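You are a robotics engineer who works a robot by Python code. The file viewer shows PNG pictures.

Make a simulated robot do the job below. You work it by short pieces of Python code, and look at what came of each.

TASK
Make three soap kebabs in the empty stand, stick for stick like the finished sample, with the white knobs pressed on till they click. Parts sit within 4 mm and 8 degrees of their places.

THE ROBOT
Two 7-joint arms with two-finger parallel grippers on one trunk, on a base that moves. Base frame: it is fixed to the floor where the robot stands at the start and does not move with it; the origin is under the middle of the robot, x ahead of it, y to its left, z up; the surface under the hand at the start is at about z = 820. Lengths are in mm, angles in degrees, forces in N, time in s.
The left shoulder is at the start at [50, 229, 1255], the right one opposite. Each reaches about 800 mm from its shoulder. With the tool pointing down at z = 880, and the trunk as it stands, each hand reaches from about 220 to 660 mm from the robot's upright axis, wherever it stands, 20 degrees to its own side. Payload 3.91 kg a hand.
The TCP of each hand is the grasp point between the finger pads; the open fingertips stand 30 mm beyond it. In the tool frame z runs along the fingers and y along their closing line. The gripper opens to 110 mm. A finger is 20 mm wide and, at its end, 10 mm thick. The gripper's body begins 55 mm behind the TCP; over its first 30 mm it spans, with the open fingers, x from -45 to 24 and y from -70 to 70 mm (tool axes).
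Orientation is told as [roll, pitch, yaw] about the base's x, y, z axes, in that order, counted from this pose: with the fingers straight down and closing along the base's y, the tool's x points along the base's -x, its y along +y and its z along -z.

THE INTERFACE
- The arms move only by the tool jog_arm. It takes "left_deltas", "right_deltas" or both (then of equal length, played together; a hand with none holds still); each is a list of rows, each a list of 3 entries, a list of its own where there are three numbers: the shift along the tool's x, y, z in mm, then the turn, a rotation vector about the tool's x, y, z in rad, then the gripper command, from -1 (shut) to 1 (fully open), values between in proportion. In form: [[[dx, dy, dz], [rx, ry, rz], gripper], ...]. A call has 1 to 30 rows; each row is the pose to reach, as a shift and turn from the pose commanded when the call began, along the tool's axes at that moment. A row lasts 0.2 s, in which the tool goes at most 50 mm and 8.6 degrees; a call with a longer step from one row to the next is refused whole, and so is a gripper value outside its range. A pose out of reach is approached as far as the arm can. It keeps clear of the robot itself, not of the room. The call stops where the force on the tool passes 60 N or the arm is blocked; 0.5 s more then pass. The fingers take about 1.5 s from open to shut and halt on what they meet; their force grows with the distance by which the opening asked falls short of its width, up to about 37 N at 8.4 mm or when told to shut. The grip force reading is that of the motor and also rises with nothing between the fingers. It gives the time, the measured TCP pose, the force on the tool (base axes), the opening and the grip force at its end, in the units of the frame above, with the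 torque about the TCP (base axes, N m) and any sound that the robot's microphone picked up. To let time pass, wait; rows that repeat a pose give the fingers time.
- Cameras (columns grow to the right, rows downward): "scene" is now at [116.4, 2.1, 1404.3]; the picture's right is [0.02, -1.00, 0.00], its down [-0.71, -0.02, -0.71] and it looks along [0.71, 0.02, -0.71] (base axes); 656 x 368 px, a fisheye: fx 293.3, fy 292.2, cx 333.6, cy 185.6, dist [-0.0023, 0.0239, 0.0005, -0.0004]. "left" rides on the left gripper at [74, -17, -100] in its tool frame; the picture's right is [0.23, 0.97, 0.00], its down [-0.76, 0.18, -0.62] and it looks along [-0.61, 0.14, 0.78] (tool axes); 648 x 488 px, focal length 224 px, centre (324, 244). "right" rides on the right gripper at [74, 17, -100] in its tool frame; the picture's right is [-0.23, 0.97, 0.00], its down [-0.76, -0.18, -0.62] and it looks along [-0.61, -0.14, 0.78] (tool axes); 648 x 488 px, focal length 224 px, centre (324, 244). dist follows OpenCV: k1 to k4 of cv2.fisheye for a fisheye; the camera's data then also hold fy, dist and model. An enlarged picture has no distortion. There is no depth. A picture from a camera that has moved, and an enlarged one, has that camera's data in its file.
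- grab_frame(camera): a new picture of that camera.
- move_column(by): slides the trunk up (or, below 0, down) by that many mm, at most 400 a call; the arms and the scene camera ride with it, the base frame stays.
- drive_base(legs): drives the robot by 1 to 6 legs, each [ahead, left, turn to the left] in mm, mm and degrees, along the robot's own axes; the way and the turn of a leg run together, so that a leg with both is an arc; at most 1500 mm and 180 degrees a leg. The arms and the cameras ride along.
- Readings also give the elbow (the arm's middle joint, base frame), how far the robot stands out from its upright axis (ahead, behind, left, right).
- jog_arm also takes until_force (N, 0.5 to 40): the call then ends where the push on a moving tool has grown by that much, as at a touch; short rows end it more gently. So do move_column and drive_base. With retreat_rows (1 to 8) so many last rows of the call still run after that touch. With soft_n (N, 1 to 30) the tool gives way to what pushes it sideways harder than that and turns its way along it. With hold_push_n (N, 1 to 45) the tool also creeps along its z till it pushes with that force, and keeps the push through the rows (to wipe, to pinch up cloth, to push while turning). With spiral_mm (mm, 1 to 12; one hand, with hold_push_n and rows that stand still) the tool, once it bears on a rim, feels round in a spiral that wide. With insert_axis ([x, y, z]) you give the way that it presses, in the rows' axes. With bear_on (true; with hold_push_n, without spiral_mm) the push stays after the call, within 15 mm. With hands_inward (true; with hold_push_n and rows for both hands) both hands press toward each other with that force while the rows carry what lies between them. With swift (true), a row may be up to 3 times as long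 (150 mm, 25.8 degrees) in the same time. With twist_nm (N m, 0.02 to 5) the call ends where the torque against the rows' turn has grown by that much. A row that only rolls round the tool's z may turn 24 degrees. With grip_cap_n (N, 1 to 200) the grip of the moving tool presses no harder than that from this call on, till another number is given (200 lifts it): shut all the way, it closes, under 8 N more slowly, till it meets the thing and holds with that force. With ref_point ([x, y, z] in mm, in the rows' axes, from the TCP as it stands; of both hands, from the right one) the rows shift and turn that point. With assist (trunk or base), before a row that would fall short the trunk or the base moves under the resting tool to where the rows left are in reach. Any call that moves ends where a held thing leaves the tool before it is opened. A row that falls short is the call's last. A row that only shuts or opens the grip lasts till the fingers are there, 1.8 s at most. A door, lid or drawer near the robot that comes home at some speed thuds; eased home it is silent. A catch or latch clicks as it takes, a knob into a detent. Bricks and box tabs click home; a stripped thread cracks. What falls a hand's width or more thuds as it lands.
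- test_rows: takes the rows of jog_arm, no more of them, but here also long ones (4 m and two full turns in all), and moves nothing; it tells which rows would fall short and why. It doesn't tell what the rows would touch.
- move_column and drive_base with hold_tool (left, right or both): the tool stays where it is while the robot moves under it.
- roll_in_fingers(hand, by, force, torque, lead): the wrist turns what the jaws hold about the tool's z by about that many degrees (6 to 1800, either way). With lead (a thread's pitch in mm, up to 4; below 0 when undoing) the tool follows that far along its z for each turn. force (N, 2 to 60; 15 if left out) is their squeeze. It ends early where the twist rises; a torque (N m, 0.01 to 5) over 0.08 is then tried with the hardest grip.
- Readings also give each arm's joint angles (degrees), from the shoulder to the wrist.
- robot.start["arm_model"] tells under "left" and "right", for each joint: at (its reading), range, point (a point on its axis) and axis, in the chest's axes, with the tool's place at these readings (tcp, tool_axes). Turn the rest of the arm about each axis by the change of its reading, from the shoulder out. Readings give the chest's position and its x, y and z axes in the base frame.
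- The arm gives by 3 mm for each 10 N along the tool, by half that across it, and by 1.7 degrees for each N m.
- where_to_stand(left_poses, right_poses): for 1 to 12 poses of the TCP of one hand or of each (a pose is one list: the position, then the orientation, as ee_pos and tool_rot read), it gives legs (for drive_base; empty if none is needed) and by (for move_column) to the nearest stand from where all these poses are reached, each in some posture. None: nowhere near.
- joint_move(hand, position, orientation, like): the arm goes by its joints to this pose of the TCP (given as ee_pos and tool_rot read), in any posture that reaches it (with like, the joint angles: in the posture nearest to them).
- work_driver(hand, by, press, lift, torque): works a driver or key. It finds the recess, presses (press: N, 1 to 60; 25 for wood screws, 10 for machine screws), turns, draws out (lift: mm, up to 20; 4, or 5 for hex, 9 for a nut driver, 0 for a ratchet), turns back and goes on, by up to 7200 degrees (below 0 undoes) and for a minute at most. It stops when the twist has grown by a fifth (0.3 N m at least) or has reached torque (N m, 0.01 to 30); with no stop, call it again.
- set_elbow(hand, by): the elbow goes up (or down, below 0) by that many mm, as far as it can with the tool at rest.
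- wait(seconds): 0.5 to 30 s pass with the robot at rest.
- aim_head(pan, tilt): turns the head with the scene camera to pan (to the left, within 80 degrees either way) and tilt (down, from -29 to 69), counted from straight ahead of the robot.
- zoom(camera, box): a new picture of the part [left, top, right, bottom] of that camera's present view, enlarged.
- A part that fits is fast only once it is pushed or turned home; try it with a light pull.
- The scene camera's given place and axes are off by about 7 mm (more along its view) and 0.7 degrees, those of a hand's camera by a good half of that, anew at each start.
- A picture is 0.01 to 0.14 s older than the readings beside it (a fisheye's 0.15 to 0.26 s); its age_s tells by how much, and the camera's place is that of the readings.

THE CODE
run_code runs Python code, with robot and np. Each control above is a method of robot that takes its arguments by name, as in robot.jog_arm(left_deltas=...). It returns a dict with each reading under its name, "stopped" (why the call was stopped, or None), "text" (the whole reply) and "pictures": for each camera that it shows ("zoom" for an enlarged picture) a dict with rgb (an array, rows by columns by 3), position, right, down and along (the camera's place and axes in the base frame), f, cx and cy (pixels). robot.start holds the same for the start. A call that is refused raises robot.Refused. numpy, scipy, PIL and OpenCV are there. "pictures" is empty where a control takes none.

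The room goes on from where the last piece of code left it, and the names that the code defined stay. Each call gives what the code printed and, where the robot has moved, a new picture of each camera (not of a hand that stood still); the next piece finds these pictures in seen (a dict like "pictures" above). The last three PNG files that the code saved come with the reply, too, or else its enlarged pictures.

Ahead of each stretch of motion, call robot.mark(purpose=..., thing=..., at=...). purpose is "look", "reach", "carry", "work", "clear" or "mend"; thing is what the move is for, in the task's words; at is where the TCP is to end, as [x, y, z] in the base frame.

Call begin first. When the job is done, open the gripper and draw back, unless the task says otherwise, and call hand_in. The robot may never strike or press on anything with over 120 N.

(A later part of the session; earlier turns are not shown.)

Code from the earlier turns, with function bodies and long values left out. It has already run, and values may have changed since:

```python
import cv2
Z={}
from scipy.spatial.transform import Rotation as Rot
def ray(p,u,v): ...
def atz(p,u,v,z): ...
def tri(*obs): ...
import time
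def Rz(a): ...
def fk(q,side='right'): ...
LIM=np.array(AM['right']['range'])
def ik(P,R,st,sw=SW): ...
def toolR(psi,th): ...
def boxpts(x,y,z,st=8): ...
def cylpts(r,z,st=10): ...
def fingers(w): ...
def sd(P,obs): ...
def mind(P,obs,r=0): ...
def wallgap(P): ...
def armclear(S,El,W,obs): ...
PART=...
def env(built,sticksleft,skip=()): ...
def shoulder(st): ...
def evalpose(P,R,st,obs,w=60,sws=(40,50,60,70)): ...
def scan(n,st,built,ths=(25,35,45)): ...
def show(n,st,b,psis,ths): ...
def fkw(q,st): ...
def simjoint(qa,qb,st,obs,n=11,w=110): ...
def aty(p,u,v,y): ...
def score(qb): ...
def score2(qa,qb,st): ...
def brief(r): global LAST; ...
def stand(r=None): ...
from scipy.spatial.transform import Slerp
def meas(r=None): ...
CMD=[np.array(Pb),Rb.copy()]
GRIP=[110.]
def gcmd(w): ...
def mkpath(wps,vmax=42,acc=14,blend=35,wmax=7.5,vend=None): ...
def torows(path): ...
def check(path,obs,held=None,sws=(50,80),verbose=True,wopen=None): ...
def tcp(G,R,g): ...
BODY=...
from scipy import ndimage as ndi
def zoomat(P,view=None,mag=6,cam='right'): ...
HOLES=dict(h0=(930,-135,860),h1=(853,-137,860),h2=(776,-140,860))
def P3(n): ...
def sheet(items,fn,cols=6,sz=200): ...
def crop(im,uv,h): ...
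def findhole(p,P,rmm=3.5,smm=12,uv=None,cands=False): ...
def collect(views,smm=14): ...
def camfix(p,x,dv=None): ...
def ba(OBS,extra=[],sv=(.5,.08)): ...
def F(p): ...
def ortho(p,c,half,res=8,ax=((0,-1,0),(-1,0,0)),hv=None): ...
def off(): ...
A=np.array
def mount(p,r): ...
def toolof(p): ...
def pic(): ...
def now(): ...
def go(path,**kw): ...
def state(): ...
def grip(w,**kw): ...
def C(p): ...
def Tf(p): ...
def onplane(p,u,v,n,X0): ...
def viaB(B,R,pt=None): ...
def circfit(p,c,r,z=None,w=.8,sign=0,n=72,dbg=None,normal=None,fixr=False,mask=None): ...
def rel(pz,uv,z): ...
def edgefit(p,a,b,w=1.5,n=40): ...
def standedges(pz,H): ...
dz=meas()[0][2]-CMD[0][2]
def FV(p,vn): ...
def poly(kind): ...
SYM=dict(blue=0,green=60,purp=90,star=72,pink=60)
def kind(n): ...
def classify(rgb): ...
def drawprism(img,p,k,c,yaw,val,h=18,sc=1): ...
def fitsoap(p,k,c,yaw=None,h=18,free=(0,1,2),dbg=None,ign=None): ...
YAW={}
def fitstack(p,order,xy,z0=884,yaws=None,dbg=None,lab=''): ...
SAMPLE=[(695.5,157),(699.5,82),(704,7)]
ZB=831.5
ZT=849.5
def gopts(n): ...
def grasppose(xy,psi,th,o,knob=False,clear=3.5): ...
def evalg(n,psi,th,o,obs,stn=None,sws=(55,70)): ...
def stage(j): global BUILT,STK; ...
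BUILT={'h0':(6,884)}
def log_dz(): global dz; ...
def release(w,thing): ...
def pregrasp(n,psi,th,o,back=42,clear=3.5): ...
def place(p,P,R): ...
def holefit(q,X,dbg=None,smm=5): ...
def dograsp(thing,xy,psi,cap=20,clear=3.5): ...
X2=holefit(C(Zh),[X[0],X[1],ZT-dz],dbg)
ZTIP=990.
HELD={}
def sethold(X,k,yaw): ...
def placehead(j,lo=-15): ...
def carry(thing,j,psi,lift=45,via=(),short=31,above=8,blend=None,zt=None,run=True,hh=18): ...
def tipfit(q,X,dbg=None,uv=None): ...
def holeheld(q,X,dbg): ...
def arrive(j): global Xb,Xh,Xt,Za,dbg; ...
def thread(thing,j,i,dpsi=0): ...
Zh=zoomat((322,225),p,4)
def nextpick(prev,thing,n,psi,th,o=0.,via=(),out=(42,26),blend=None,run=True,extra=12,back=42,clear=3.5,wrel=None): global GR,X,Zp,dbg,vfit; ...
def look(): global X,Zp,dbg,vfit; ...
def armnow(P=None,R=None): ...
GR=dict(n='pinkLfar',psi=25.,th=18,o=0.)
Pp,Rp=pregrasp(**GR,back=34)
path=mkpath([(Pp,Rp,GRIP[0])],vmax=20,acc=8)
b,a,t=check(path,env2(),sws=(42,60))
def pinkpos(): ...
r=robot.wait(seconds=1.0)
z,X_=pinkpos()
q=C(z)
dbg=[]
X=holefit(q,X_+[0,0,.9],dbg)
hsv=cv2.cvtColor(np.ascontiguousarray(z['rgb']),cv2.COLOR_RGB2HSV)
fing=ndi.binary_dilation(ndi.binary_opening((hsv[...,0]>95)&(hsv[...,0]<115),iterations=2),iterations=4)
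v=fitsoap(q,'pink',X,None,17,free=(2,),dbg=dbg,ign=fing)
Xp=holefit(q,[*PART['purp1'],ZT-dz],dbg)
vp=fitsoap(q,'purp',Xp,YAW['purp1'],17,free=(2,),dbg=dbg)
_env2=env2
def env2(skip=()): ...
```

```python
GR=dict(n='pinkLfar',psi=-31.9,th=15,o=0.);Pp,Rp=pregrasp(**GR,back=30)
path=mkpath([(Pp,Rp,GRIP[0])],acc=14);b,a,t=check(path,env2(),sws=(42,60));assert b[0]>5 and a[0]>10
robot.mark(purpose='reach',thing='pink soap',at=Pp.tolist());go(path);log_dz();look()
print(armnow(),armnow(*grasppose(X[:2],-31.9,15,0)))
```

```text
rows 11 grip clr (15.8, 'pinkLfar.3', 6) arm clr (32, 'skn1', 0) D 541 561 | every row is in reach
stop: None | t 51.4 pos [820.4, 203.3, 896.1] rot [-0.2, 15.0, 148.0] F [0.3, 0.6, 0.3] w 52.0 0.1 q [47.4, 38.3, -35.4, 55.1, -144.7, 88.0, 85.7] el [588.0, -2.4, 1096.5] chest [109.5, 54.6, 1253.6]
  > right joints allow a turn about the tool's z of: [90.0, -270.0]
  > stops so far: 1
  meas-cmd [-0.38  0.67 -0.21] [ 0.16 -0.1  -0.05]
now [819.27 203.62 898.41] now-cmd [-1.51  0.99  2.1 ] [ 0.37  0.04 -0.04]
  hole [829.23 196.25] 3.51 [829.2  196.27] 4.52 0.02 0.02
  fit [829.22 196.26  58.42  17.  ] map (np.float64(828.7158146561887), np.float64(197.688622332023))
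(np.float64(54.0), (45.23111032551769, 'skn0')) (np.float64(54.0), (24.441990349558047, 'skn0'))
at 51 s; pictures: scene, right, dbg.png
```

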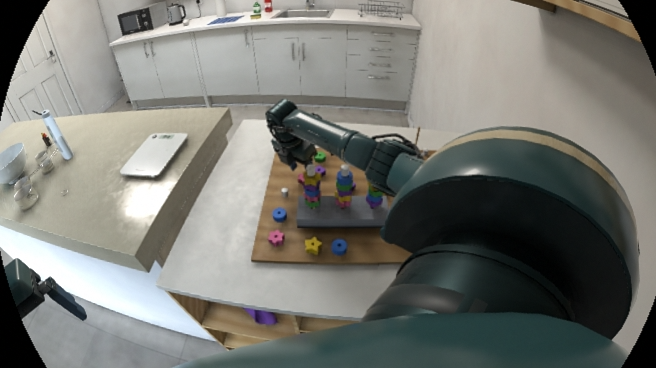

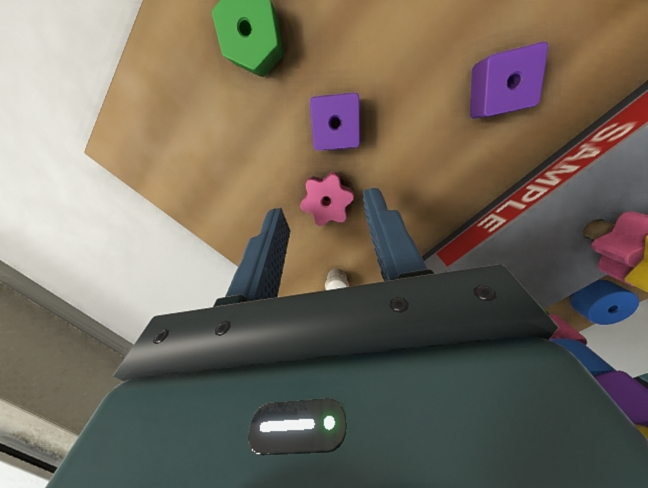

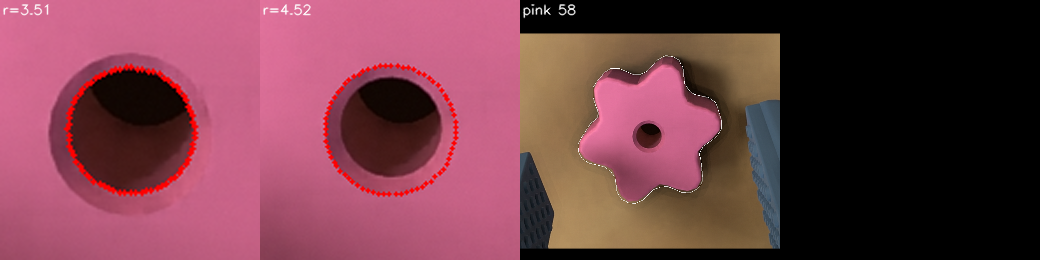

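```python
def fingmask(z,k):
    hsv=cv2.cvtColor(cv2.GaussianBlur(np.ascontiguousarray(z['rgb']),(0,0),1),cv2.COLOR_RGB2HSV)
    return ndi.binary_dilation(ndi.binary_opening((hsv[...,0]>92)&(hsv[...,0]<115),iterations=2),iterations=5)
def take(thing,clear=3.5):
    global Zh,dbg,X2
    n=GR['n'];k=kind(n);psi=GR['psi']
    if SYM[k]: psi+=(vfit[2]-YAW[n]+SYM[k]/2)%SYM[k]-SYM[k]/2
    GR['psi']=psi;r=dograsp(thing,X[:2],psi,clear=clear);p,P,R=state();Zh=zoomat(X,C(p));q=C(Zh);dbg=[]
    X2=holefit(q,[X[0],X[1],ZT+.3-dz],dbg);yaw=fitsoap(q,k,X2,vfit[2],17,free=(2,),dbg=dbg,ign=fingmask(Zh,k))[2] if SYM[k] else psi
    sethold(X2,k,yaw);print('  yaw',yaw,'held at',HELD['pt'],'width',r['right_grip_width']);dbg.append((Zh['rgb'],'held'));sheet(dbg,'dbg.png',4,260)
take('pink soap');print(placehead(0,-25))
```

```text
rows 4 grip clr (17.4, 'purp1.2', 3) arm clr (23, 'skn0', 3) D 563 572 | every row is in reach
stop: None | t 53.5 pos [824.5, 198.7, 867.6] rot [-0.3, 15.1, 148.5] F [1.0, -0.4, -0.5] w 40.1 17.8 q [47.0, 36.6, -36.3, 49.5, -145.1, 82.8, 83.9] el [582.2, 3.5, 1091.2] chest [109.6, 54.6, 1253.6]
  > right joints allow a turn about the tool's z of: [90.0, -260.0]
  > stops so far: 1
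  meas-cmd [-0.09 -0.41  0.82] [ 0.19 -0.24  0.18]
now [822.92 200.25 867.71] now-cmd [-1.67  1.14  0.93] [0.24 0.03 0.23]
  hole [828.52 196.72] 3.53 [828.51 196.75] 4.53 0.02 0.02
  yaw 58.107421875 held at [-0.17 -0.03 18.38] width 40.1
-18.714453125000006
at 54 s; pictures: scene, right, dbg.png
```

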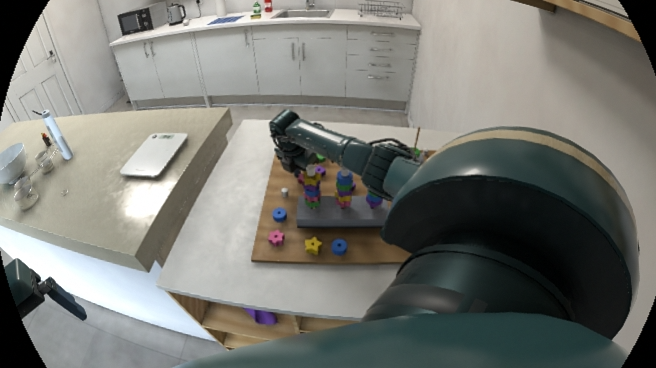

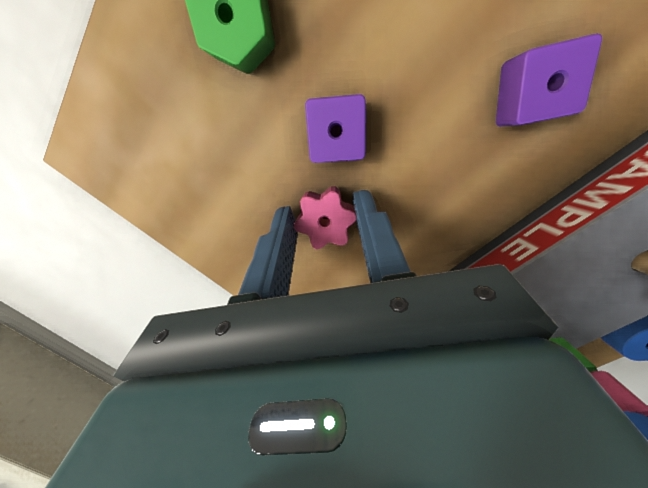

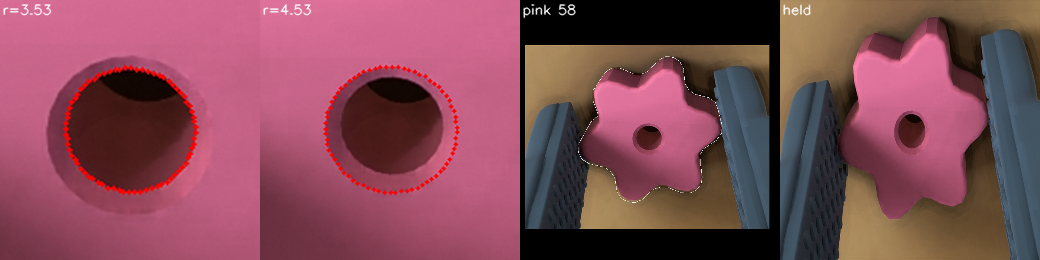

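```python
r=carry('pink soap',0,placehead(0,-25),lift=55,via=[([845,60,985],-24)],short=28);arrive(0)
```

```text
rows 13 grip clr (12.5, 'purp1.1', 1) arm clr (29, 'skn0', 0) D 493 569 | every row is in reach
stop: None | t 56.5 pos [872.0, -113.1, 1036.2] rot [-0.2, 15.1, 161.3] F [0.2, -1.0, -0.1] w 40.1 17.8 q [9.0, 101.6, -32.0, 75.2, -85.0, 61.9, 54.2] el [567.4, -225.9, 1309.9] chest [109.5, 54.6, 1253.6]
  > right joints allow a turn about the tool's z of: [120.0, -220.0]
  > stops so far: 1
  meas-cmd [-0.45  0.58  2.4 ] [ 0.15 -0.16  0.07]
now [ 872.12 -111.94 1035.52] now-cmd [-0.33  1.74  1.72] [0.12 0.04 0.02]
  hole [ 876.77 -115.11] 4.54 0.02
  bottom-top [-0.02  0.08] 0.11
  slip [-0.05  0.    0.  ]
  tip [ 903.63 -124.99] 1.6 [ 903.66 -124.99] 3.02 0.02 0.02
  tip-hole0 [ 0.3  -0.89]
at 57 s; pictures: scene, right, dbg.png
```

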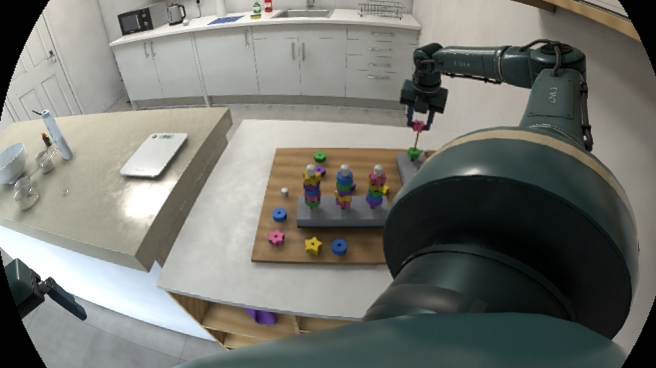

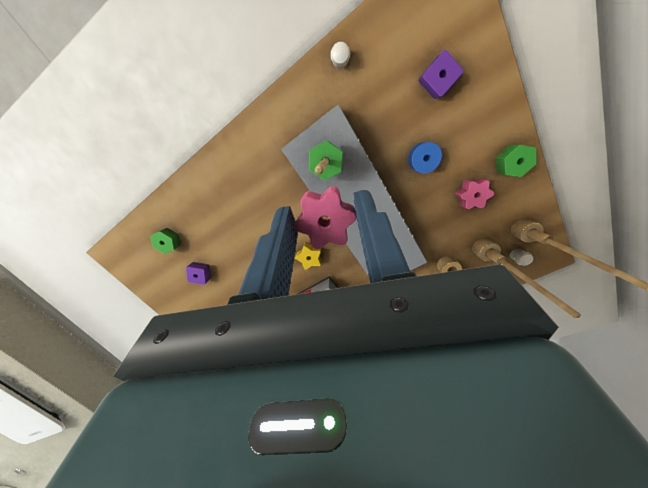

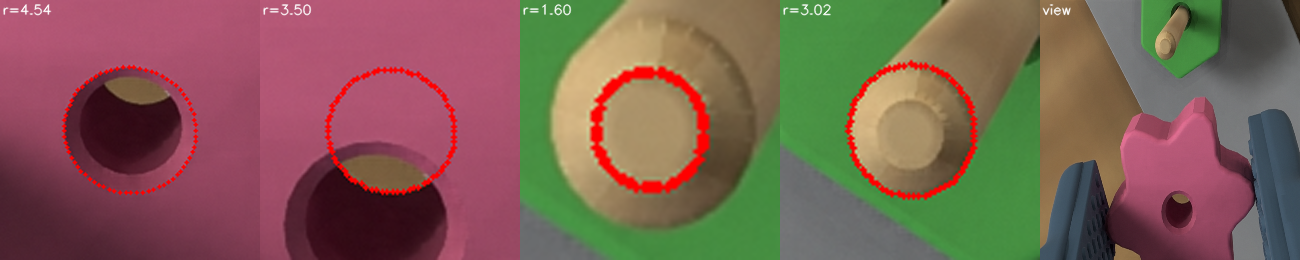

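```python
zsh=robot.zoom(camera='scene',box=[500,0,656,100])['pictures']['zoom']
def jac(q,stn):
    P,R,pts,axs=fk(q);J=np.r_[np.cross(axs,P-pts).T/1000,axs.T];return P,R,J
def simarm(q,poses,stn,Wt=np.ones(7),k0=0,qr=None,kl=0,sub=4,lam=1e-3):
    q=A(q,float);Cm=Rz(stn[2]);o=A([stn[0],stn[1],stn[3]]);P0,R0_,_,_=fk(q);out=[]
    seq=[(Cm.T@(P-o),Cm.T@R) for P,R in poses];pv=(P0,R0_)
    for Pt,Rt in seq:
        rv=Rot.from_matrix(Rt@pv[1].T).as_rotvec()
        for s in np.arange(1,sub+1)/sub:
            P,R,J=jac(q,stn);e=np.r_[(pv[0]+(Pt-pv[0])*s-P)/1000,Rot.from_matrix(Rot.from_rotvec(rv*s).as_matrix()@pv[1]@R.T).as_rotvec()]
            Wi=np.diag(1/Wt);Jp=Wi@J.T@np.linalg.inv(J@Wi@J.T+lam**2*np.eye(6));d0=np.zeros(7)
            if k0: d0+=k0*np.radians(qr-q)/sub
            q=q+np.degrees(Jp@e+(np.eye(7)-Jp@J)@d0);q=np.clip(q,LIM[:,0],LIM[:,1])
        pv=(Pt,Rt);out.append(q.copy())
    return A(out)
QL=A([[-29.9,78.8,35.5,124.4,-159.3,58.5,67.6],[-49.7,14.1,72.9,131.8,-131.5,82.2,14.8],[-43.4,15.3,61.3,118.9,-140.8,71.9,11.9],[-24.3,57,47.5,73.6,-112.9,70,-22.9],[-16.4,60.7,37.5,65.5,-111.3,66.2,-24.2],[-14,58.9,33.1,62.2,-111.3,62.1,-26.4],[-49.6,15.3,56.5,123.4,-123.2,70.1,-20.7],[-46.2,15.7,51.2,116.7,-126.4,65.6,-23.5],[-29.8,60.6,55.2,81.8,-115.9,78,-6.8],[-17.3,60.6,30.3,65.5,-114.3,59.6,-11.6],[43.5,37,-26.7,58.3,-145.1,73.2,26.3],[38.9,40.7,-25.1,63.5,-141.5,77,27.8],[47.4,38.3,-35.4,55.1,-144.7,88,85.7],[47,36.6,-36.3,49.5,-145.1,82.8,83.9],[9,101.6,-32,75.2,-85,61.9,54.2]])
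stn=stand()
def swiv(q):
    P,R,pts=fkw(q,stn);sws=np.arange(0,140,1.);r=ik(P,R,stn,sws);return sws[np.linalg.norm(r[1]-pts[3],axis=1).argmin()]
def line(qa,qb,n=12):
    Pa,Ra,_=fkw(qa,stn);Pb_,Rb_,_=fkw(qb,stn);s=Slerp([0,1],Rot.from_matrix([Ra,Rb_]));return [(Pa+(Pb_-Pa)*t,s(t).as_matrix()) for t in np.arange(1,n+1)/n]
for a_,b_ in zip(QL[:-1],QL[1:]):
    qs=simarm(a_,line(a_,b_),stn)[-1];print(swiv(a_),'->',swiv(b_),' minnorm',swiv(qs),qs.round())
```

```text
79.0 -> 56.0  minnorm 73.0 [ -65.   19.   70.  132. -127.   70.   25.]
56.0 -> 54.0  minnorm 54.0 [ -43.   15.   61.  119. -141.   72.   12.]
54.0 -> 57.0  minnorm 57.0 [ -24.   57.   48.   74. -114.   71.  -23.]
57.0 -> 60.0  minnorm 59.0 [ -16.   61.   38.   66. -112.   66.  -24.]
60.0 -> 60.0  minnorm 60.0 [ -14.   59.   33.   62. -112.   62.  -27.]
60.0 -> 61.0  minnorm 68.0 [ -55.   19.   55.  123. -121.   65.  -17.]
61.0 -> 60.0  minnorm 60.0 [ -46.   16.   51.  117. -126.   66.  -24.]
60.0 -> 58.0  minnorm 53.0 [ -25.   59.   55.   82. -119.   80.   -8.]
58.0 -> 66.0  minnorm 64.0 [ -16.   60.   31.   66. -115.   60.  -12.]
66.0 -> 47.0  minnorm 41.0 [  42.   34.  -20.   58. -150.   75.   24.]
47.0 -> 50.0  minnorm 50.0 [  39.   41.  -25.   64. -142.   77.   28.]
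50.0 -> 54.0  minnorm 40.0 [  44.   33.  -21.   55. -157.   91.   80.]
54.0 -> 54.0  minnorm 54.0 [  47.   37.  -36.   50. -145.   83.   84.]
54.0 -> 115.0  minnorm 117.0 [  7. 102. -31.  75. -84.  61.  54.]
at 57 s; pictures: 322_zoom.png
```

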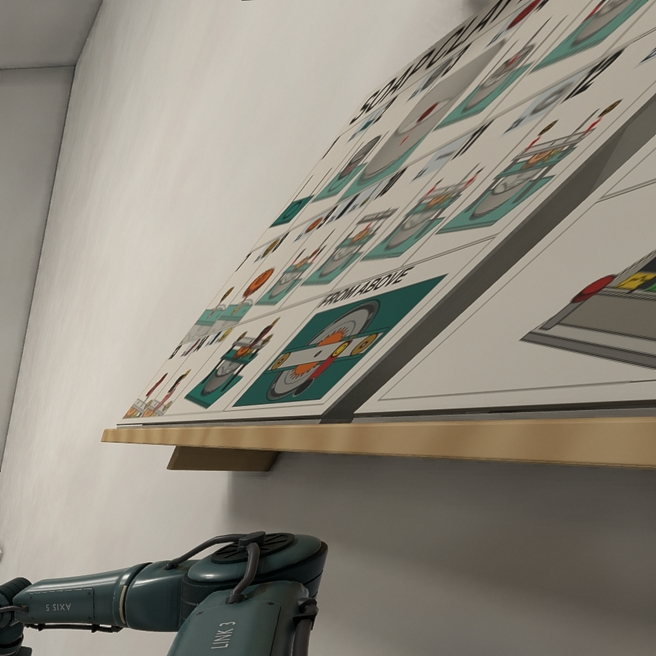

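```python
def onwall(p,u,v):
    o,dd=ray(p,u,v);n=A([.045,1,0]);return o+dd*((A([270,-450,0])-o)@n)/(dd@n)
b1=onwall(zsh,268,470);print('bracket at wall',b1,onwall(Z['sh'],118,493))
o,dd=ray(zsh,167,469);n=A([1,-.045,0]);print('bracket front',o+dd*((b1-o)@n)/(dd@n),tri((zsh,167,469),(Z['sh'],22,492)))
print('shelf corner',tri((zsh,102,442),(Z['j'],396,174)),[aty(zsh,u,v,-310) for u,v in((102,442),(350,455),(650,467))])
b2=onwall(Z['j'],562,211);print('near bracket',b2,[aty(Z['sh'],370,555,y) for y in(-320,-350)])
def simarm(q,poses,stn,sub=3,mg=18,kl=.35):
    q=A(q,float);Cm=Rz(stn[2]);o=A([stn[0],stn[1],stn[3]]);P0,R0_,_,_=fk(q);out=[];pv=(P0,R0_)
    for P_,R_ in poses:
        Pt,Rt=Cm.T@(P_-o),Cm.T@R_;rv=Rot.from_matrix(Rt@pv[1].T).as_rotvec()
        for s in np.arange(1,sub+1)/sub:
            P,R,J=jac(q,stn);e=np.r_[(pv[0]+(Pt-pv[0])*s-P)/1000,Rot.from_matrix(Rot.from_rotvec(rv*s).as_matrix()@pv[1]@R.T).as_rotvec()]
            Jp=J.T@np.linalg.inv(J@J.T+1e-6*np.eye(6));d0=kl*np.radians(np.maximum(LIM[:,0]+mg-q,0)-np.maximum(q-LIM[:,1]+mg,0));d0[3]=0
            q=np.clip(q+np.degrees(Jp@e+(np.eye(7)-Jp@J)@d0),LIM[:,0],LIM[:,1])
        pv=(Pt,Rt);out.append(q.copy())
    return A(out)
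for mg,kl in ((18,.5),(20,1),(22,1),(20,2)):
    print(mg,kl,[int(swiv(simarm(a_,line(a_,b_)+line(b_,b_,3),stn,mg=mg,kl=kl)[-1])-swiv(b_)) for a_,b_ in zip(QL[:-1],QL[1:])])
```

```text
bracket at wall [ 962.16 -481.15 1373.02] [ 967.14 -481.37 1374.37]
bracket front [ 968.74 -334.79 1373.61] (array([ 984.6, -343.6, 1373.8]), [0.9, 0.9])
shelf corner (array([1135.6, -291.8, 1406. ]), [2.5, 2.5]) [array([1181., -310., 1403.]), array([ 654., -310., 1397.]), array([ 482., -310., 1396.])]
near bracket [ 512.11 -460.9  1353.31] [array([ 411., -320., 1368.]), array([ 439., -350., 1365.])]
18 0.5 [-2, -1, 0, -1, 0, -1, -1, -5, -2, -2, 0, -2, 0, 2]
20 1 [-5, -4, 0, -1, 0, -5, -4, -5, -2, 2, 1, 1, 2, 2]
22 1 [-7, -5, 0, -1, 0, -7, -7, -6, -2, 4, 3, 3, 4, 0]
20 2 [-5, -4, 0, -1, 0, -5, -5, -5, -2, 2, 1, 1, 2, 1]
at 57 s; pictures: none, as the robot has not moved
```

```python
def boxd(P,lo,hi): return np.linalg.norm(np.maximum(np.maximum(A(lo)-P,P-A(hi)),0),axis=1)
def armclear(S,El,W,obs):
    t=np.linspace(0,1,14)[:,None];P=np.vstack([El+(W-El)*t,S+(El-S)*t]);r=np.r_[np.linspace(55,36,14),np.full(14,58)];r2=r+12
    Pw=np.c_[P[:,0],P[:,1]+.045*(P[:,0]-270),P[:,2]]
    c=[mind(P,obs,r),((Pw[:,1]+447-r-17).min(),'wall'),(np.where(P[:,0]>400,P[:,2]-r-ZB,999).min(),'table'),((boxd(Pw,[100,-600,1394],[1200,-250,1900])-r2).min(),'shelf'),((boxd(Pw,[480,-600,1350],[545,-295,1400])-r2).min(),'bracket')]
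    return min(c)
def check(path,obs,held=None,sws=None,verbose=True,wopen=None,q0=None):
    global QS
    best=(999,'',0);arm=(999,'',0);pv=(CMD[0],CMD[1],GRIP[0]);stn=stand();QS=simarm(LAST['right_joint angles'] if q0 is None else q0,[(P,R) for P,R,w in path],stn,mg=18,kl=.6);Dm=[]
    for k,(P,R,w) in enumerate(path):
        pts=np.vstack([BODY,fingers(wopen or max(w,6))]+([held] if held is not None else []))@R.T
        for Pq in ((P+pv[0])/2,P):
            c=mind(Pq+pts,obs)
            if c[0]<best[0]: best=(round(c[0],1),c[1],k)
        pv=(P,R,w);J=fkw(QS[k],stn)[2];c=armclear(J[1],J[3],J[5],obs);Dm.append(round(np.linalg.norm(P-190*R[:,2]-J[1])))
        if c[0]<arm[0]: arm=(round(c[0]),c[1],k)
    t=robot.test_rows(right_deltas=torows(path))['text']
    if verbose: print('rows',len(path),'grip clr',best,'arm clr',arm,'D',min(Dm),max(Dm),'q',QS[-1].round(),'el',J[3].round(),'|',t.replace('\n',' ')[:300])
    return best,arm,t
ok=thread('pink soap',0,1);p,P,R=state();Zh=zoomat((322,225),p,4)
```

```text
rows 24 grip clr (35.8, 'stand', 23) arm clr (29, 'bracket', 0) D 512 552 q [  10.   79.  -21.   58. -105.   65.   47.] el [ 580. -208. 1194.] | every row is in reach
stop: stopped in row 24 (right hand): the force on the tool changed by as much as was asked; the commanded pose now lies on the row's line, as far along as the tool got | t 63.3 pos [899.8, -123.8, 941.4] rot [-0.1, 15.1, 161.3] F [0.5, 0.2, 0.5] w 40.1 18.4 q [8.0, 79.8, -18.2, 59.4, -104.9, 65.5, 46.8] el [578.1, -210.7, 1197.2] chest [110.2, 56.2, 1252.7]
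  > right joints allow a turn about the tool's z of: [130.0, -220.0]
  > stops so far: 1
  > stopped in row 24 (right hand): the force on the tool changed by as much as was asked; the commanded pose now lies on the row's line, as far along as the tool got
  meas-cmd [0. 0. 0.] [0. 0. 0.]
  soap top 923.6 seat 920.0
now [ 898.73 -122.36  941.64] now-cmd [-0.62  1.29  2.64] [0.2  0.01 0.12]
at 63 s; pictures: scene, right, 326_zoom.png
```

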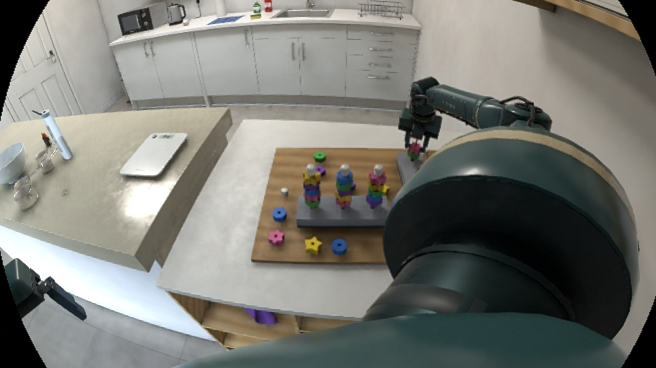

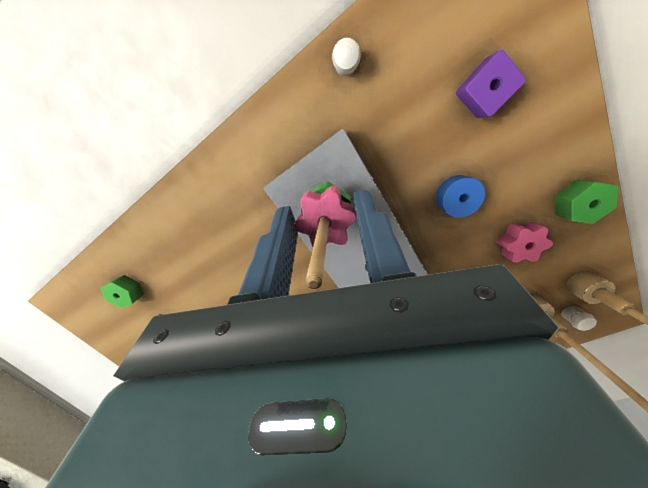

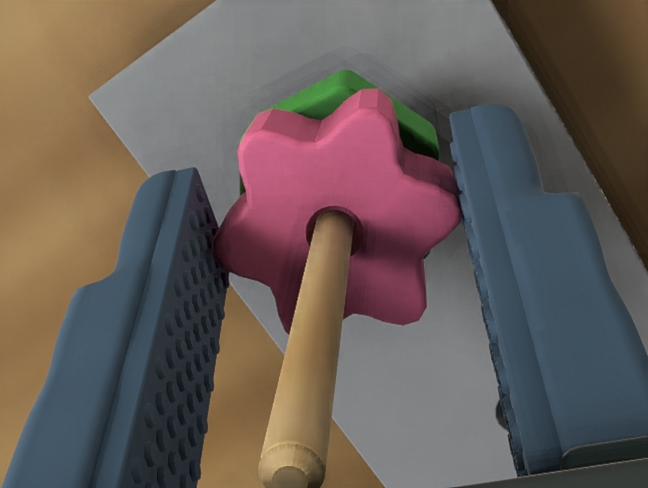

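```python
ZCOL=885.5
def sd(P,obs):
    out={}
    for n,o in obs.items():
        if len(o)==4: dh=np.hypot(P[:,0]-o[0],P[:,1]-o[1])-o[2]
        else:
            Q=(P[:,:2]-o[:2])@Rz(2.8)[:2,:2];a=np.abs(Q[:,0])-o[2];b=np.abs(Q[:,1])-o[3];dh=np.hypot(np.maximum(a,0),np.maximum(b,0))+np.minimum(np.maximum(a,b),0)
        dz_=P[:,2]-o[-1];out[n]=np.hypot(np.maximum(dh,0),np.maximum(dz_,0))+np.minimum(np.maximum(dh,dz_),0)
    return out
_env3=env2
def env2(skip=()):
    o=_env3(skip);o['sstand']=(699.5,82,41,116,868);o['stand']=(828.7,-127.5,116,41,868)
    for i,(x_,y_) in enumerate(SAMPLE): o[f'sk{i}']=(x_,y_,23,976);o[f'skn{i}']=(x_,y_,11,1002)
    for n,(rad,top) in BUILT.items():
        if 'kn'+n in o: o['kn'+n]=(*HOLES[n][:2],4 if top<990 else 11,max(top,991))
    return o
for psi in (-40,-30,-20,-10,0):
    print(psi,evalg('blueL',psi,20,0,env2(('blueL',))))
path=nextpick('pink soap','blue soap','blueL',-20,20,via=[([815,10,1050],-19,17),([690,235,1050],-20,20)],out=(34,40),blend=[30,90,70],run=False)
print([P.round().tolist() for P,R,w in path])
```

```text
-40 (501, 13, 'sk0', [53, 53], 'skn0', 21, 6)
-30 (490, 12, 'sstand', [55, 54], 'skn0', 23, 6)
-20 (479, 11, 'sstand', [57, 55], 'skn0', 23, 5)
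-10 (469, 10, 'sstand', [57, 55], 'skn0', 22, 5)
0 (461, 7, 'sk0', [56, 55], 'skn0', 21, 5)
rows 17 grip clr (7.2, 'kh0', 0) arm clr (24, 'shelf', 4) D 418 542 q [-66. 147.  30.  91. -93.  51. 131.] el [ 602.   55. 1345.] | every row is in reach
[[893.0, -121.0, 947.0], [878.0, -116.0, 965.0], [860.0, -95.0, 989.0], [846.0, -62.0, 1008.0], [831.0, -29.0, 1026.0], [815.0, 5.0, 1039.0], [797.0, 40.0, 1046.0], [779.0, 75.0, 1050.0], [759.0, 110.0, 1050.0], [740.0, 145.0, 1050.0], [720.0, 180.0, 1050.0], [701.0, 214.0, 1039.0], [687.0, 236.0, 1010.0], [681.0, 243.0, 971.0], [676.0, 247.0, 937.0], [674.0, 249.0, 916.0], [673.0, 250.0, 908.0]]
at 63 s; pictures: scene
```

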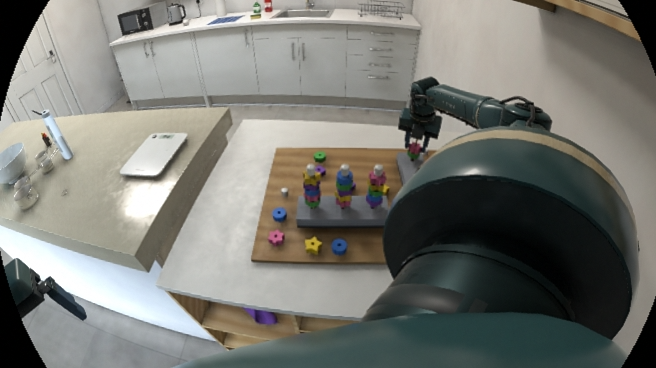

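```python
def qsw(s,P=None,R=None):
    if P is None: P,R=meas()
    r=ik(P,R,stand(),A([float(s)]));return r[0][0,int(r[0][0,1,5]>0)],r[1][0]
for s in (45,55,65,75):
    q_,e_=qsw(s);print(s,q_.round(),e_.round());check(path,env2(('kh0',)),q0=q_);print('    max j2',QS[:,1].max().round(),'min j5',QS[:,4].min().round())
```

```text
45 [  10.   57.   23.   59. -144.   86.   33.] [ 560. -168. 1096.]
rows 17 grip clr (9.6, 'knh0', 0) arm clr (78, 'skn0', 16) D 418 542 q [  48.   45.  -60.   90. -137.   95.  110.] el [ 595.  -27. 1106.] | every row is in reach
    max j2 61.0 min j5 -144.0
55 [   7.   61.   17.   59. -136.   82.   36.] [ 562. -183. 1113.]
rows 17 grip clr (9.6, 'knh0', 0) arm clr (78, 'skn0', 16) D 418 542 q [  49.   45.  -61.   90. -137.   95.  110.] el [ 596.  -27. 1108.] | every row is in reach
    max j2 65.0 min j5 -137.0
65 [   4.   66.   11.   59. -128.   79.   40.] [ 565. -196. 1133.]
rows 17 grip clr (9.6, 'knh0', 0) arm clr (79, 'skn0', 16) D 418 542 q [  49.   45.  -62.   90. -136.   94.  110.] el [ 597.  -27. 1109.] | every row is in reach
    max j2 71.0 min j5 -136.0
75 [   3.   71.    3.   59. -120.   74.   43.] [ 569. -204. 1154.]
rows 17 grip clr (9.6, 'knh0', 0) arm clr (79, 'skn0', 16) D 418 542 q [  50.   45.  -62.   90. -136.   94.  111.] el [ 598.  -27. 1111.] | every row is in reach
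    max j2 86.0 min j5 -136.0
at 63 s; pictures: scene
```

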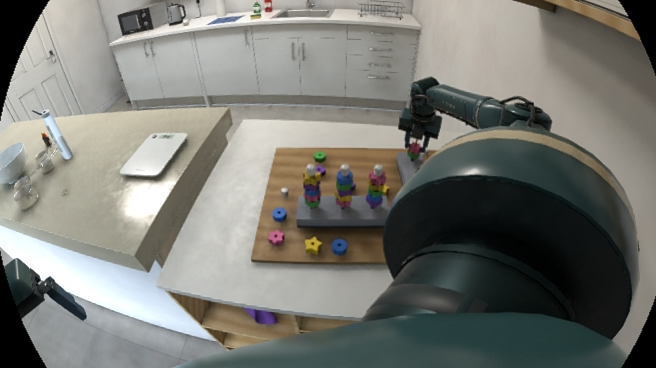

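```python
for via in ([([850,40,960],-19,16),([800,150,1030],-20,18),([700,240,1045],-20,20)],[([845,60,955],-19,16),([815,215,985],-20,18),([700,255,985],-20,20)],[([845,80,950],-19,16),([820,230,950],-20,18),([720,262,945],-20,20)]):
    path=nextpick('pink soap','blue soap','blueL',-20,20,via=via,out=(34,12),blend=[20,80,80,60],run=False);print('   max j2',QS[:,1].max().round())
```

```text
rows 17 grip clr (7.2, 'kh0', 0) arm clr (66, 'bracket', 1) D 443 540 q [  48.   45.  -59.   90. -137.   95.  109.] el [ 594.  -27. 1104.] | every row is in reach
   max j2 92.0
rows 16 grip clr (7.2, 'kh0', 0) arm clr (66, 'bracket', 1) D 459 540 q [  42.   41.  -49.   90. -144.   99.  105.] el [ 579.  -27. 1079.] | every row is in reach
   max j2 92.0
rows 16 grip clr (7.2, 'kh0', 0) arm clr (67, 'bracket', 1) D 460 540 q [  40.   40.  -46.   90. -146.  100.  103.] el [ 573.  -26. 1071.] | every row is in reach
   max j2 92.0
at 63 s; pictures: scene
```

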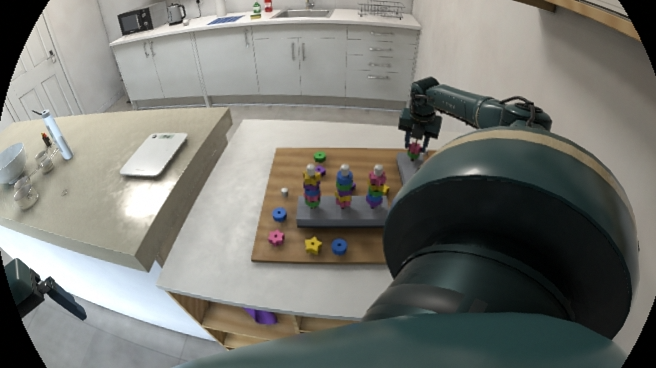

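```python
via=[([850,60,938],-19,16),([818,220,965],-20,18),([705,258,965],-20,20)]
path=nextpick('pink soap','blue soap','blueL',-20,20,via=via,out=(36,0),blend=[20,80,80,60],run=False);print('   max j2',QS[:,1].max().round());print(check(path[3:],env2(('kh0',)),verbose=False)[0])
nextpick('pink soap','blue soap','blueL',-20,20,via=via,out=(36,0),blend=[20,80,80,60]);print(armnow())
```

```text
rows 16 grip clr (6.7, 'knh0', 0) arm clr (73, 'bracket', 1) D 460 540 q [  40.   40.  -46.   90. -146.  100.  103.] el [ 574.  -26. 1073.] | every row is in reach
   max j2 90.0
(16.4, 'knh0', 0)
rows 16 grip clr (6.7, 'knh0', 0) arm clr (73, 'bracket', 1) D 460 540 q [  40.   40.  -46.   90. -146.  100.  103.] el [ 574.  -26. 1073.] | every row is in reach
stop: None | t 63.8 pos [900.0, -124.0, 939.1] rot [-0.2, 15.1, 161.3] F [0.0, 0.0, 0.4] w 51.9 0.1 q [7.9, 79.8, -18.2, 59.3, -104.7, 65.3, 46.7] el [578.1, -210.7, 1197.2] chest [110.4, 56.1, 1252.7]
  > right joints allow a turn about the tool's z of: [130.0, -220.0]
  > stops so far: 1
  meas-cmd [ 0.66 -0.36  0.1 ] [ 0.15 -0.16  0.07]
stop: None | t 67.4 pos [671.4, 250.7, 909.4] rot [0.0, 20.2, 160.2] F [-0.6, 0.6, 0.7] w 48.9 0.1 q [45.3, 42.8, -55.6, 89.4, -140.2, 96.5, 107.8] el [587.0, -27.2, 1097.2] chest [110.0, 54.5, 1256.6]
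  > right joints allow a turn about the tool's z of: [80.0, -290.0]
  > stops so far: 1
  meas-cmd [-1.52  0.83  1.43] [-0.07 -0.19  0.2 ]
now [670.48 250.41 910.85] now-cmd [-2.44  0.54  2.88] [-0.01  0.07  0.05]
  hole [688.02 243.15] 3.53 [688.03 243.15] 4.55 0.02 0.01
  fit None map (np.float64(686.5215518736243), np.float64(244.92205532685404))
(np.float64(68.0), (79.02831935505606, 'skn0'))
at 67 s; pictures: scene, right, dbg.png
```

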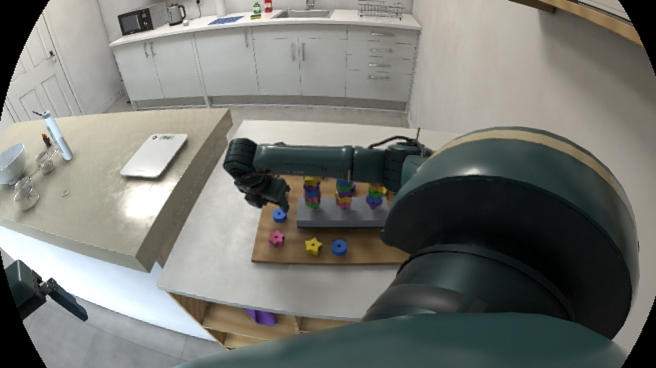

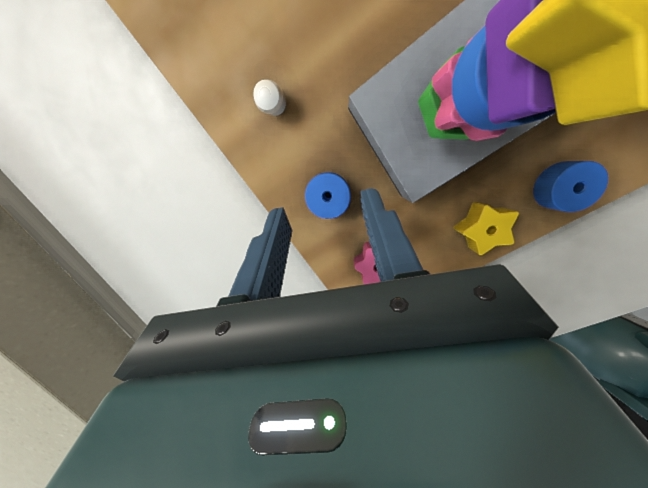

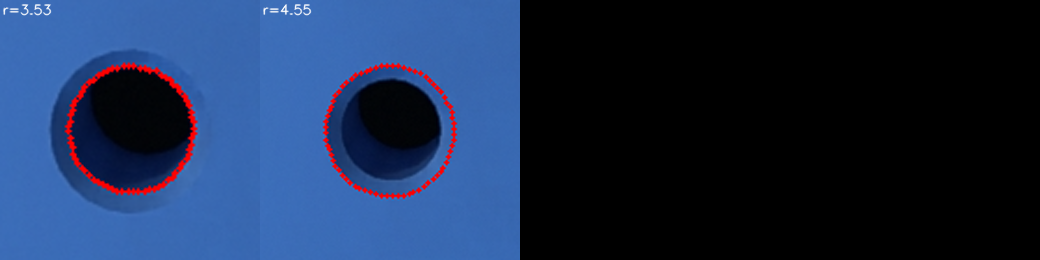

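```python
p=pic();ZK3=C(zoomat((268,97),p));dzK3=dz
dz-=0.9
take('blue soap',clear=4)
for ps,via in ((20,[([700,235,1035],-10),([800,40,1035],10)]),(0,[([700,235,1035],-15),([800,40,1035],-5)]),(40,[([700,235,1035],-5),([800,40,1035],25)]),(20,[([815,225,960],0),([855,40,985],12)]),(40,[([815,225,960],5),([855,40,985],30)])):
    carry('blue soap',0,ps,lift=60,via=via,run=False);print('   max j2',QS[:,1].max().round())
```

```text
rows 5 grip clr (8.9, 'sstand', 4) arm clr (55, 'skn0', 4) D 465 482 q [  43.   42.  -57.   83. -142.   90.  107.] el [ 581.  -27. 1086.] | every row is in reach
stop: None | t 69.8 pos [680.7, 245.9, 867.8] rot [0.1, 20.2, 160.2] F [0.4, 0.3, 0.3] w 34.9 18.2 q [42.7, 41.6, -56.9, 83.6, -142.3, 90.0, 106.6] el [579.1, -27.7, 1086.2] chest [110.0, 54.5, 1256.5]
  > right joints allow a turn about the tool's z of: [80.0, -290.0]
  > stops so far: 1
  meas-cmd [-0.57  0.29  1.22] [-0.16 -0.16  0.17]
now [680.23 246.13 867.27] now-cmd [-1.04  0.52  0.68] [0.05 0.03 0.08]
  hole [686.91 243.71] 3.56 [686.89 243.7 ] 4.57 0.01 0.01
  yaw -20 held at [-0.58 -0.14 18.94] width 34.9
rows 18 grip clr (9.3, 'knh0', 17) arm clr (-5, 'bracket', 15) D 402 501 q [ 48. 104. -70.  78. -78.  52.   6.] el [ 540. -263. 1301.] | every row is in reach
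   max j2 104.0
rows 17 grip clr (9.3, 'knh0', 16) arm clr (3, 'bracket', 16) D 409 488 q [ 47. 103. -66.  82. -91.  56.  37.] el [ 545. -258. 1296.] | every row is in reach
   max j2 103.0
rows 18 grip clr (9.3, 'knh0', 17) arm clr (-4, 'bracket', 14) D 399 526 q [ 48. 103. -71.  69. -65.  55. -26.] el [ 544. -259. 1294.] | every row is in reach
   max j2 104.0
rows 17 grip clr (7.9, 'knh0', 15) arm clr (-8, 'bracket', 16) D 464 501 q [ 37. 106. -63.  78. -73.  49.   5.] el [ 542. -257. 1315.] | every row is in reach
   max j2 106.0
rows 17 grip clr (3.9, 'knh0', 14) arm clr (-1, 'bracket', 16) D 464 526 q [ 38. 104. -64.  69. -60.  53. -28.] el [ 547. -254. 1305.] | every row is in reach
   max j2 104.0
at 70 s; pictures: scene, right, dbg.png
```

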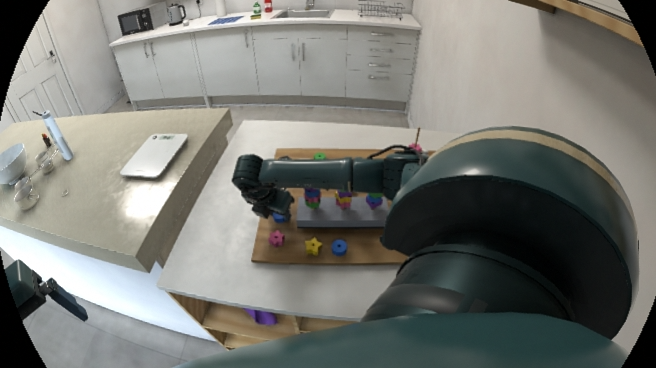

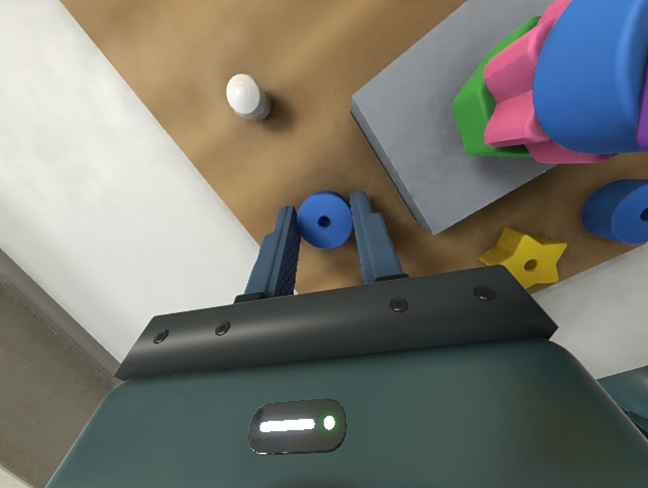

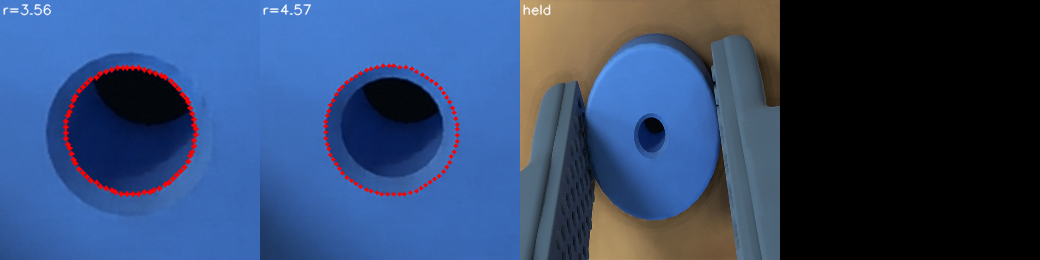

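```python
def simcarry(j,psi,lift,via,q0=None,short=29):
    R=toolR(psi,HELD['th']);H=HOLES[f'h{j}'];X_=A([H[0],H[1],ZTIP+26])-Rz(psi)@[short,0,0]
    wps=[(CMD[0]+[0,0,lift],CMD[1],0)]+[(A(v[0],float)-toolR(v[1],v[2] if len(v)>2 else HELD['th'])@HELD['pt'],toolR(v[1],v[2] if len(v)>2 else HELD['th']),0) for v in via]+[(X_-R@HELD['pt'],R,0)]
    path=mkpath(wps,acc=11,blend=[30]+[70]*len(via));Q=simarm(LAST['right_joint angles'] if q0 is None else q0,[(P,R) for P,R,w in path],stand(),mg=18,kl=.6)
    E_=A([fkw(q,stand())[2][3] for q in Q]);return len(path),Q[-1].round(),E_[-1].round(),E_[:,2].max().round(),E_[:,1].min().round()
t=time.time()
for lift,via in ((60,[([610,200,930],10),([600,20,930],30),([740,-120,980],25)]),(60,[([610,200,930],30),([600,20,930],60),([740,-120,980],45)]),(60,[([610,200,930],-10),([600,20,930],0),([740,-120,980],10)]),
   (60,[([700,235,1035],-10,40),([800,40,1035],10,40)]),(60,[([700,235,1035],-10,0),([800,40,1035],10,0)]),(60,[([700,235,1035],20,20),([800,40,1035],70,20)]),(60,[([700,235,1035],-30,20),([800,40,1035],-40,20)]),(60,[([680,235,1035],0,20),([660,40,1035],20,20)]),(60,[([680,235,1035],20,35),([700,40,1035],60,35)])):
    print(via,simcarry(0,20,lift,via))
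for s in (45,52,60): print(s,qsw(s)[0].round(),qsw(s)[1].round(),simcarry(0,20,60,[([700,235,1035],-10),([800,40,1035],10)],qsw(s)[0]))
print(time.time()-t)
```

```text
[([610, 200, 930], 10), ([600, 20, 930], 30), ([740, -120, 980], 25)] (21, array([ 19., 108., -53.,  77., -63.,  43.,   2.]), array([ 549., -241., 1339.]), np.float64(1426.0), np.float64(-251.0))
[([610, 200, 930], 30), ([600, 20, 930], 60), ([740, -120, 980], 45)] (24, array([ 21., 108., -54.,  77., -65.,  44.,   2.]), array([ 549., -243., 1335.]), np.float64(1398.0), np.float64(-268.0))
[([610, 200, 930], -10), ([600, 20, 930], 0), ([740, -120, 980], 10)] (19, array([ 26., 107., -57.,  77., -68.,  46.,   3.]), array([ 547., -248., 1328.]), np.float64(1406.0), np.float64(-252.0))
[([700, 235, 1035], -10, 40), ([800, 40, 1035], 10, 40)] (18, array([ 52., 103., -72.,  77., -79.,  53.,   6.]), array([ 540., -264., 1294.]), np.float64(1306.0), np.float64(-270.0))
[([700, 235, 1035], -10, 0), ([800, 40, 1035], 10, 0)] (18, array([ 45., 104., -68.,  77., -77.,  52.,   6.]), array([ 541., -261., 1302.]), np.float64(1302.0), np.float64(-261.0))
[([700, 235, 1035], 20, 20), ([800, 40, 1035], 70, 20)] (24, array([ 37., 105., -63.,  77., -73.,  49.,   5.]), array([ 543., -256., 1313.]), np.float64(1313.0), np.float64(-257.0))
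[([700, 235, 1035], -30, 20), ([800, 40, 1035], -40, 20)] (21, array([ 58., 103., -76.,  77., -81.,  55.,   7.]), array([ 539., -266., 1288.]), np.float64(1289.0), np.float64(-266.0))
[([680, 235, 1035], 0, 20), ([660, 40, 1035], 20, 20)] (19, array([ 48., 104., -69.,  77., -78.,  52.,   6.]), array([ 541., -262., 1299.]), np.float64(1336.0), np.float64(-278.0))
[([680, 235, 1035], 20, 35), ([700, 40, 1035], 60, 35)] (22, array([ 35., 105., -61.,  77., -72.,  49.,   5.]), array([ 544., -255., 1316.]), np.float64(1360.0), np.float64(-278.0))
45 [  30.   31.  -31.   84. -161.   98.   93.] [ 531.  -19. 1029.] (18, array([ 40., 105., -64.,  77., -75.,  50.,   5.]), array([ 543., -258., 1309.]), np.float64(1312.0), np.float64(-258.0))
52 [  33.   34.  -38.   84. -155.   96.   97.] [ 547.  -24. 1044.] (18, array([ 41., 105., -65.,  77., -75.,  50.,   5.]), array([ 542., -258., 1308.]), np.float64(1311.0), np.float64(-258.0))
60 [  37.   38.  -47.   84. -149.   93.  102.] [ 565.  -27. 1064.] (18, array([ 42., 104., -66.,  77., -76.,  51.,   6.]), array([ 542., -259., 1306.]), np.float64(1309.0), np.float64(-259.0))
0.2723042964935303
at 70 s; pictures: none, as the robot has not moved
```

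```python
path=carry('blue soap',0,20,lift=60,via=[([700,235,1035],-10),([810,40,1030],10)],short=29,run=False)
for (P,R,w),q_ in zip(path,QS):
    J=fkw(q_,stand())[2];print((P+R@HELD['pt']).round(),q_.round(),J[3].round(),armclear(J[1],J[3],J[5],env2()))
```

```text
rows 18 grip clr (8.1, 'knh0', 17) arm clr (-3, 'bracket', 15) D 407 502 q [ 47. 104. -69.  77. -77.  52.   6.] el [ 541. -261. 1300.] | every row is in reach
[687. 244. 857.] [  43.   42.  -56.   84. -142.   91.  107.] [ 582.  -28. 1088.] (58.016093928922295, 'skn0')
[687. 244. 876.] [  44.   43.  -56.   87. -141.   94.  107.] [ 586.  -30. 1094.] (66.90477352550943, 'skn0')
[687. 243. 905.] [  46.   44.  -55.   90. -139.   97.  106.] [ 592.  -32. 1104.] (81.76980811036725, 'skn0')
[691. 241. 944.] [  49.   47.  -54.   94. -136.  101.  104.] [ 600.  -37. 1120.] (97.40592811528433, 'skn2')
[695. 238. 983.] [  54.   49.  -54.   97. -132.  104.  100.] [ 609.  -42. 1139.] (109.18782256230512, 'skn2')
[ 706.  223. 1017.] [  57.   54.  -54.  100. -127.  104.   96.] [ 617.  -60. 1161.] (129.51616962427985, 'skn2')
[ 724.  192. 1032.] [  58.   62.  -54.  102. -123.  100.   89.] [ 619.  -95. 1181.] (153.29954755763126, 'skn2')
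[ 743.  158. 1033.] [  56.   69.  -53.  104. -120.   95.   83.] [ 614. -132. 1196.] (np.float64(167.33132336160918), 'shelf')
[ 763.  124. 1032.] [  53.   76.  -53.  104. -117.   89.   75.] [ 605. -165. 1213.] (np.float64(136.84018151131187), 'shelf')
[ 782.   90. 1031.] [  51.   83.  -53.  103. -113.   82.   67.] [ 594. -193. 1231.] (np.float64(103.24945335552158), 'bracket')
[ 800.   55. 1030.] [  49.   89.  -54.  101. -109.   75.   59.] [ 582. -216. 1251.] (np.float64(70.83287970326415), 'bracket')
[ 816.   20. 1028.] [  47.   94.  -55.   98. -104.   68.   50.] [ 569. -233. 1269.] (np.float64(43.48495260496006), 'bracket')
[ 831.  -17. 1025.] [ 46.  98. -58.  95. -99.  62.  41.] [ 558. -245. 1284.] (np.float64(22.175030219487226), 'bracket')
[ 845.  -53. 1022.] [ 45. 102. -61.  91. -93.  57.  32.] [ 549. -254. 1295.] (np.float64(7.208218834284921), 'bracket')
[ 859.  -88. 1020.] [ 46. 103. -64.  86. -86.  54.  21.] [ 544. -259. 1300.] (np.float64(-0.5709428535677006), 'bracket')
[ 868. -113. 1018.] [ 46. 104. -67.  81. -82.  53.  13.] [ 542. -261. 1301.] (np.float64(-2.7884137371758158), 'bracket')
[ 874. -128. 1016.] [ 47. 104. -68.  78. -79.  52.   8.] [ 541. -261. 1301.] (np.float64(-2.8400788511988395), 'bracket')
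[ 876. -134. 1016.] [ 47. 104. -69.  77. -77.  52.   6.] [ 541. -261. 1300.] (np.float64(-2.5879143898706474), 'bracket')
at 70 s; pictures: scene
```

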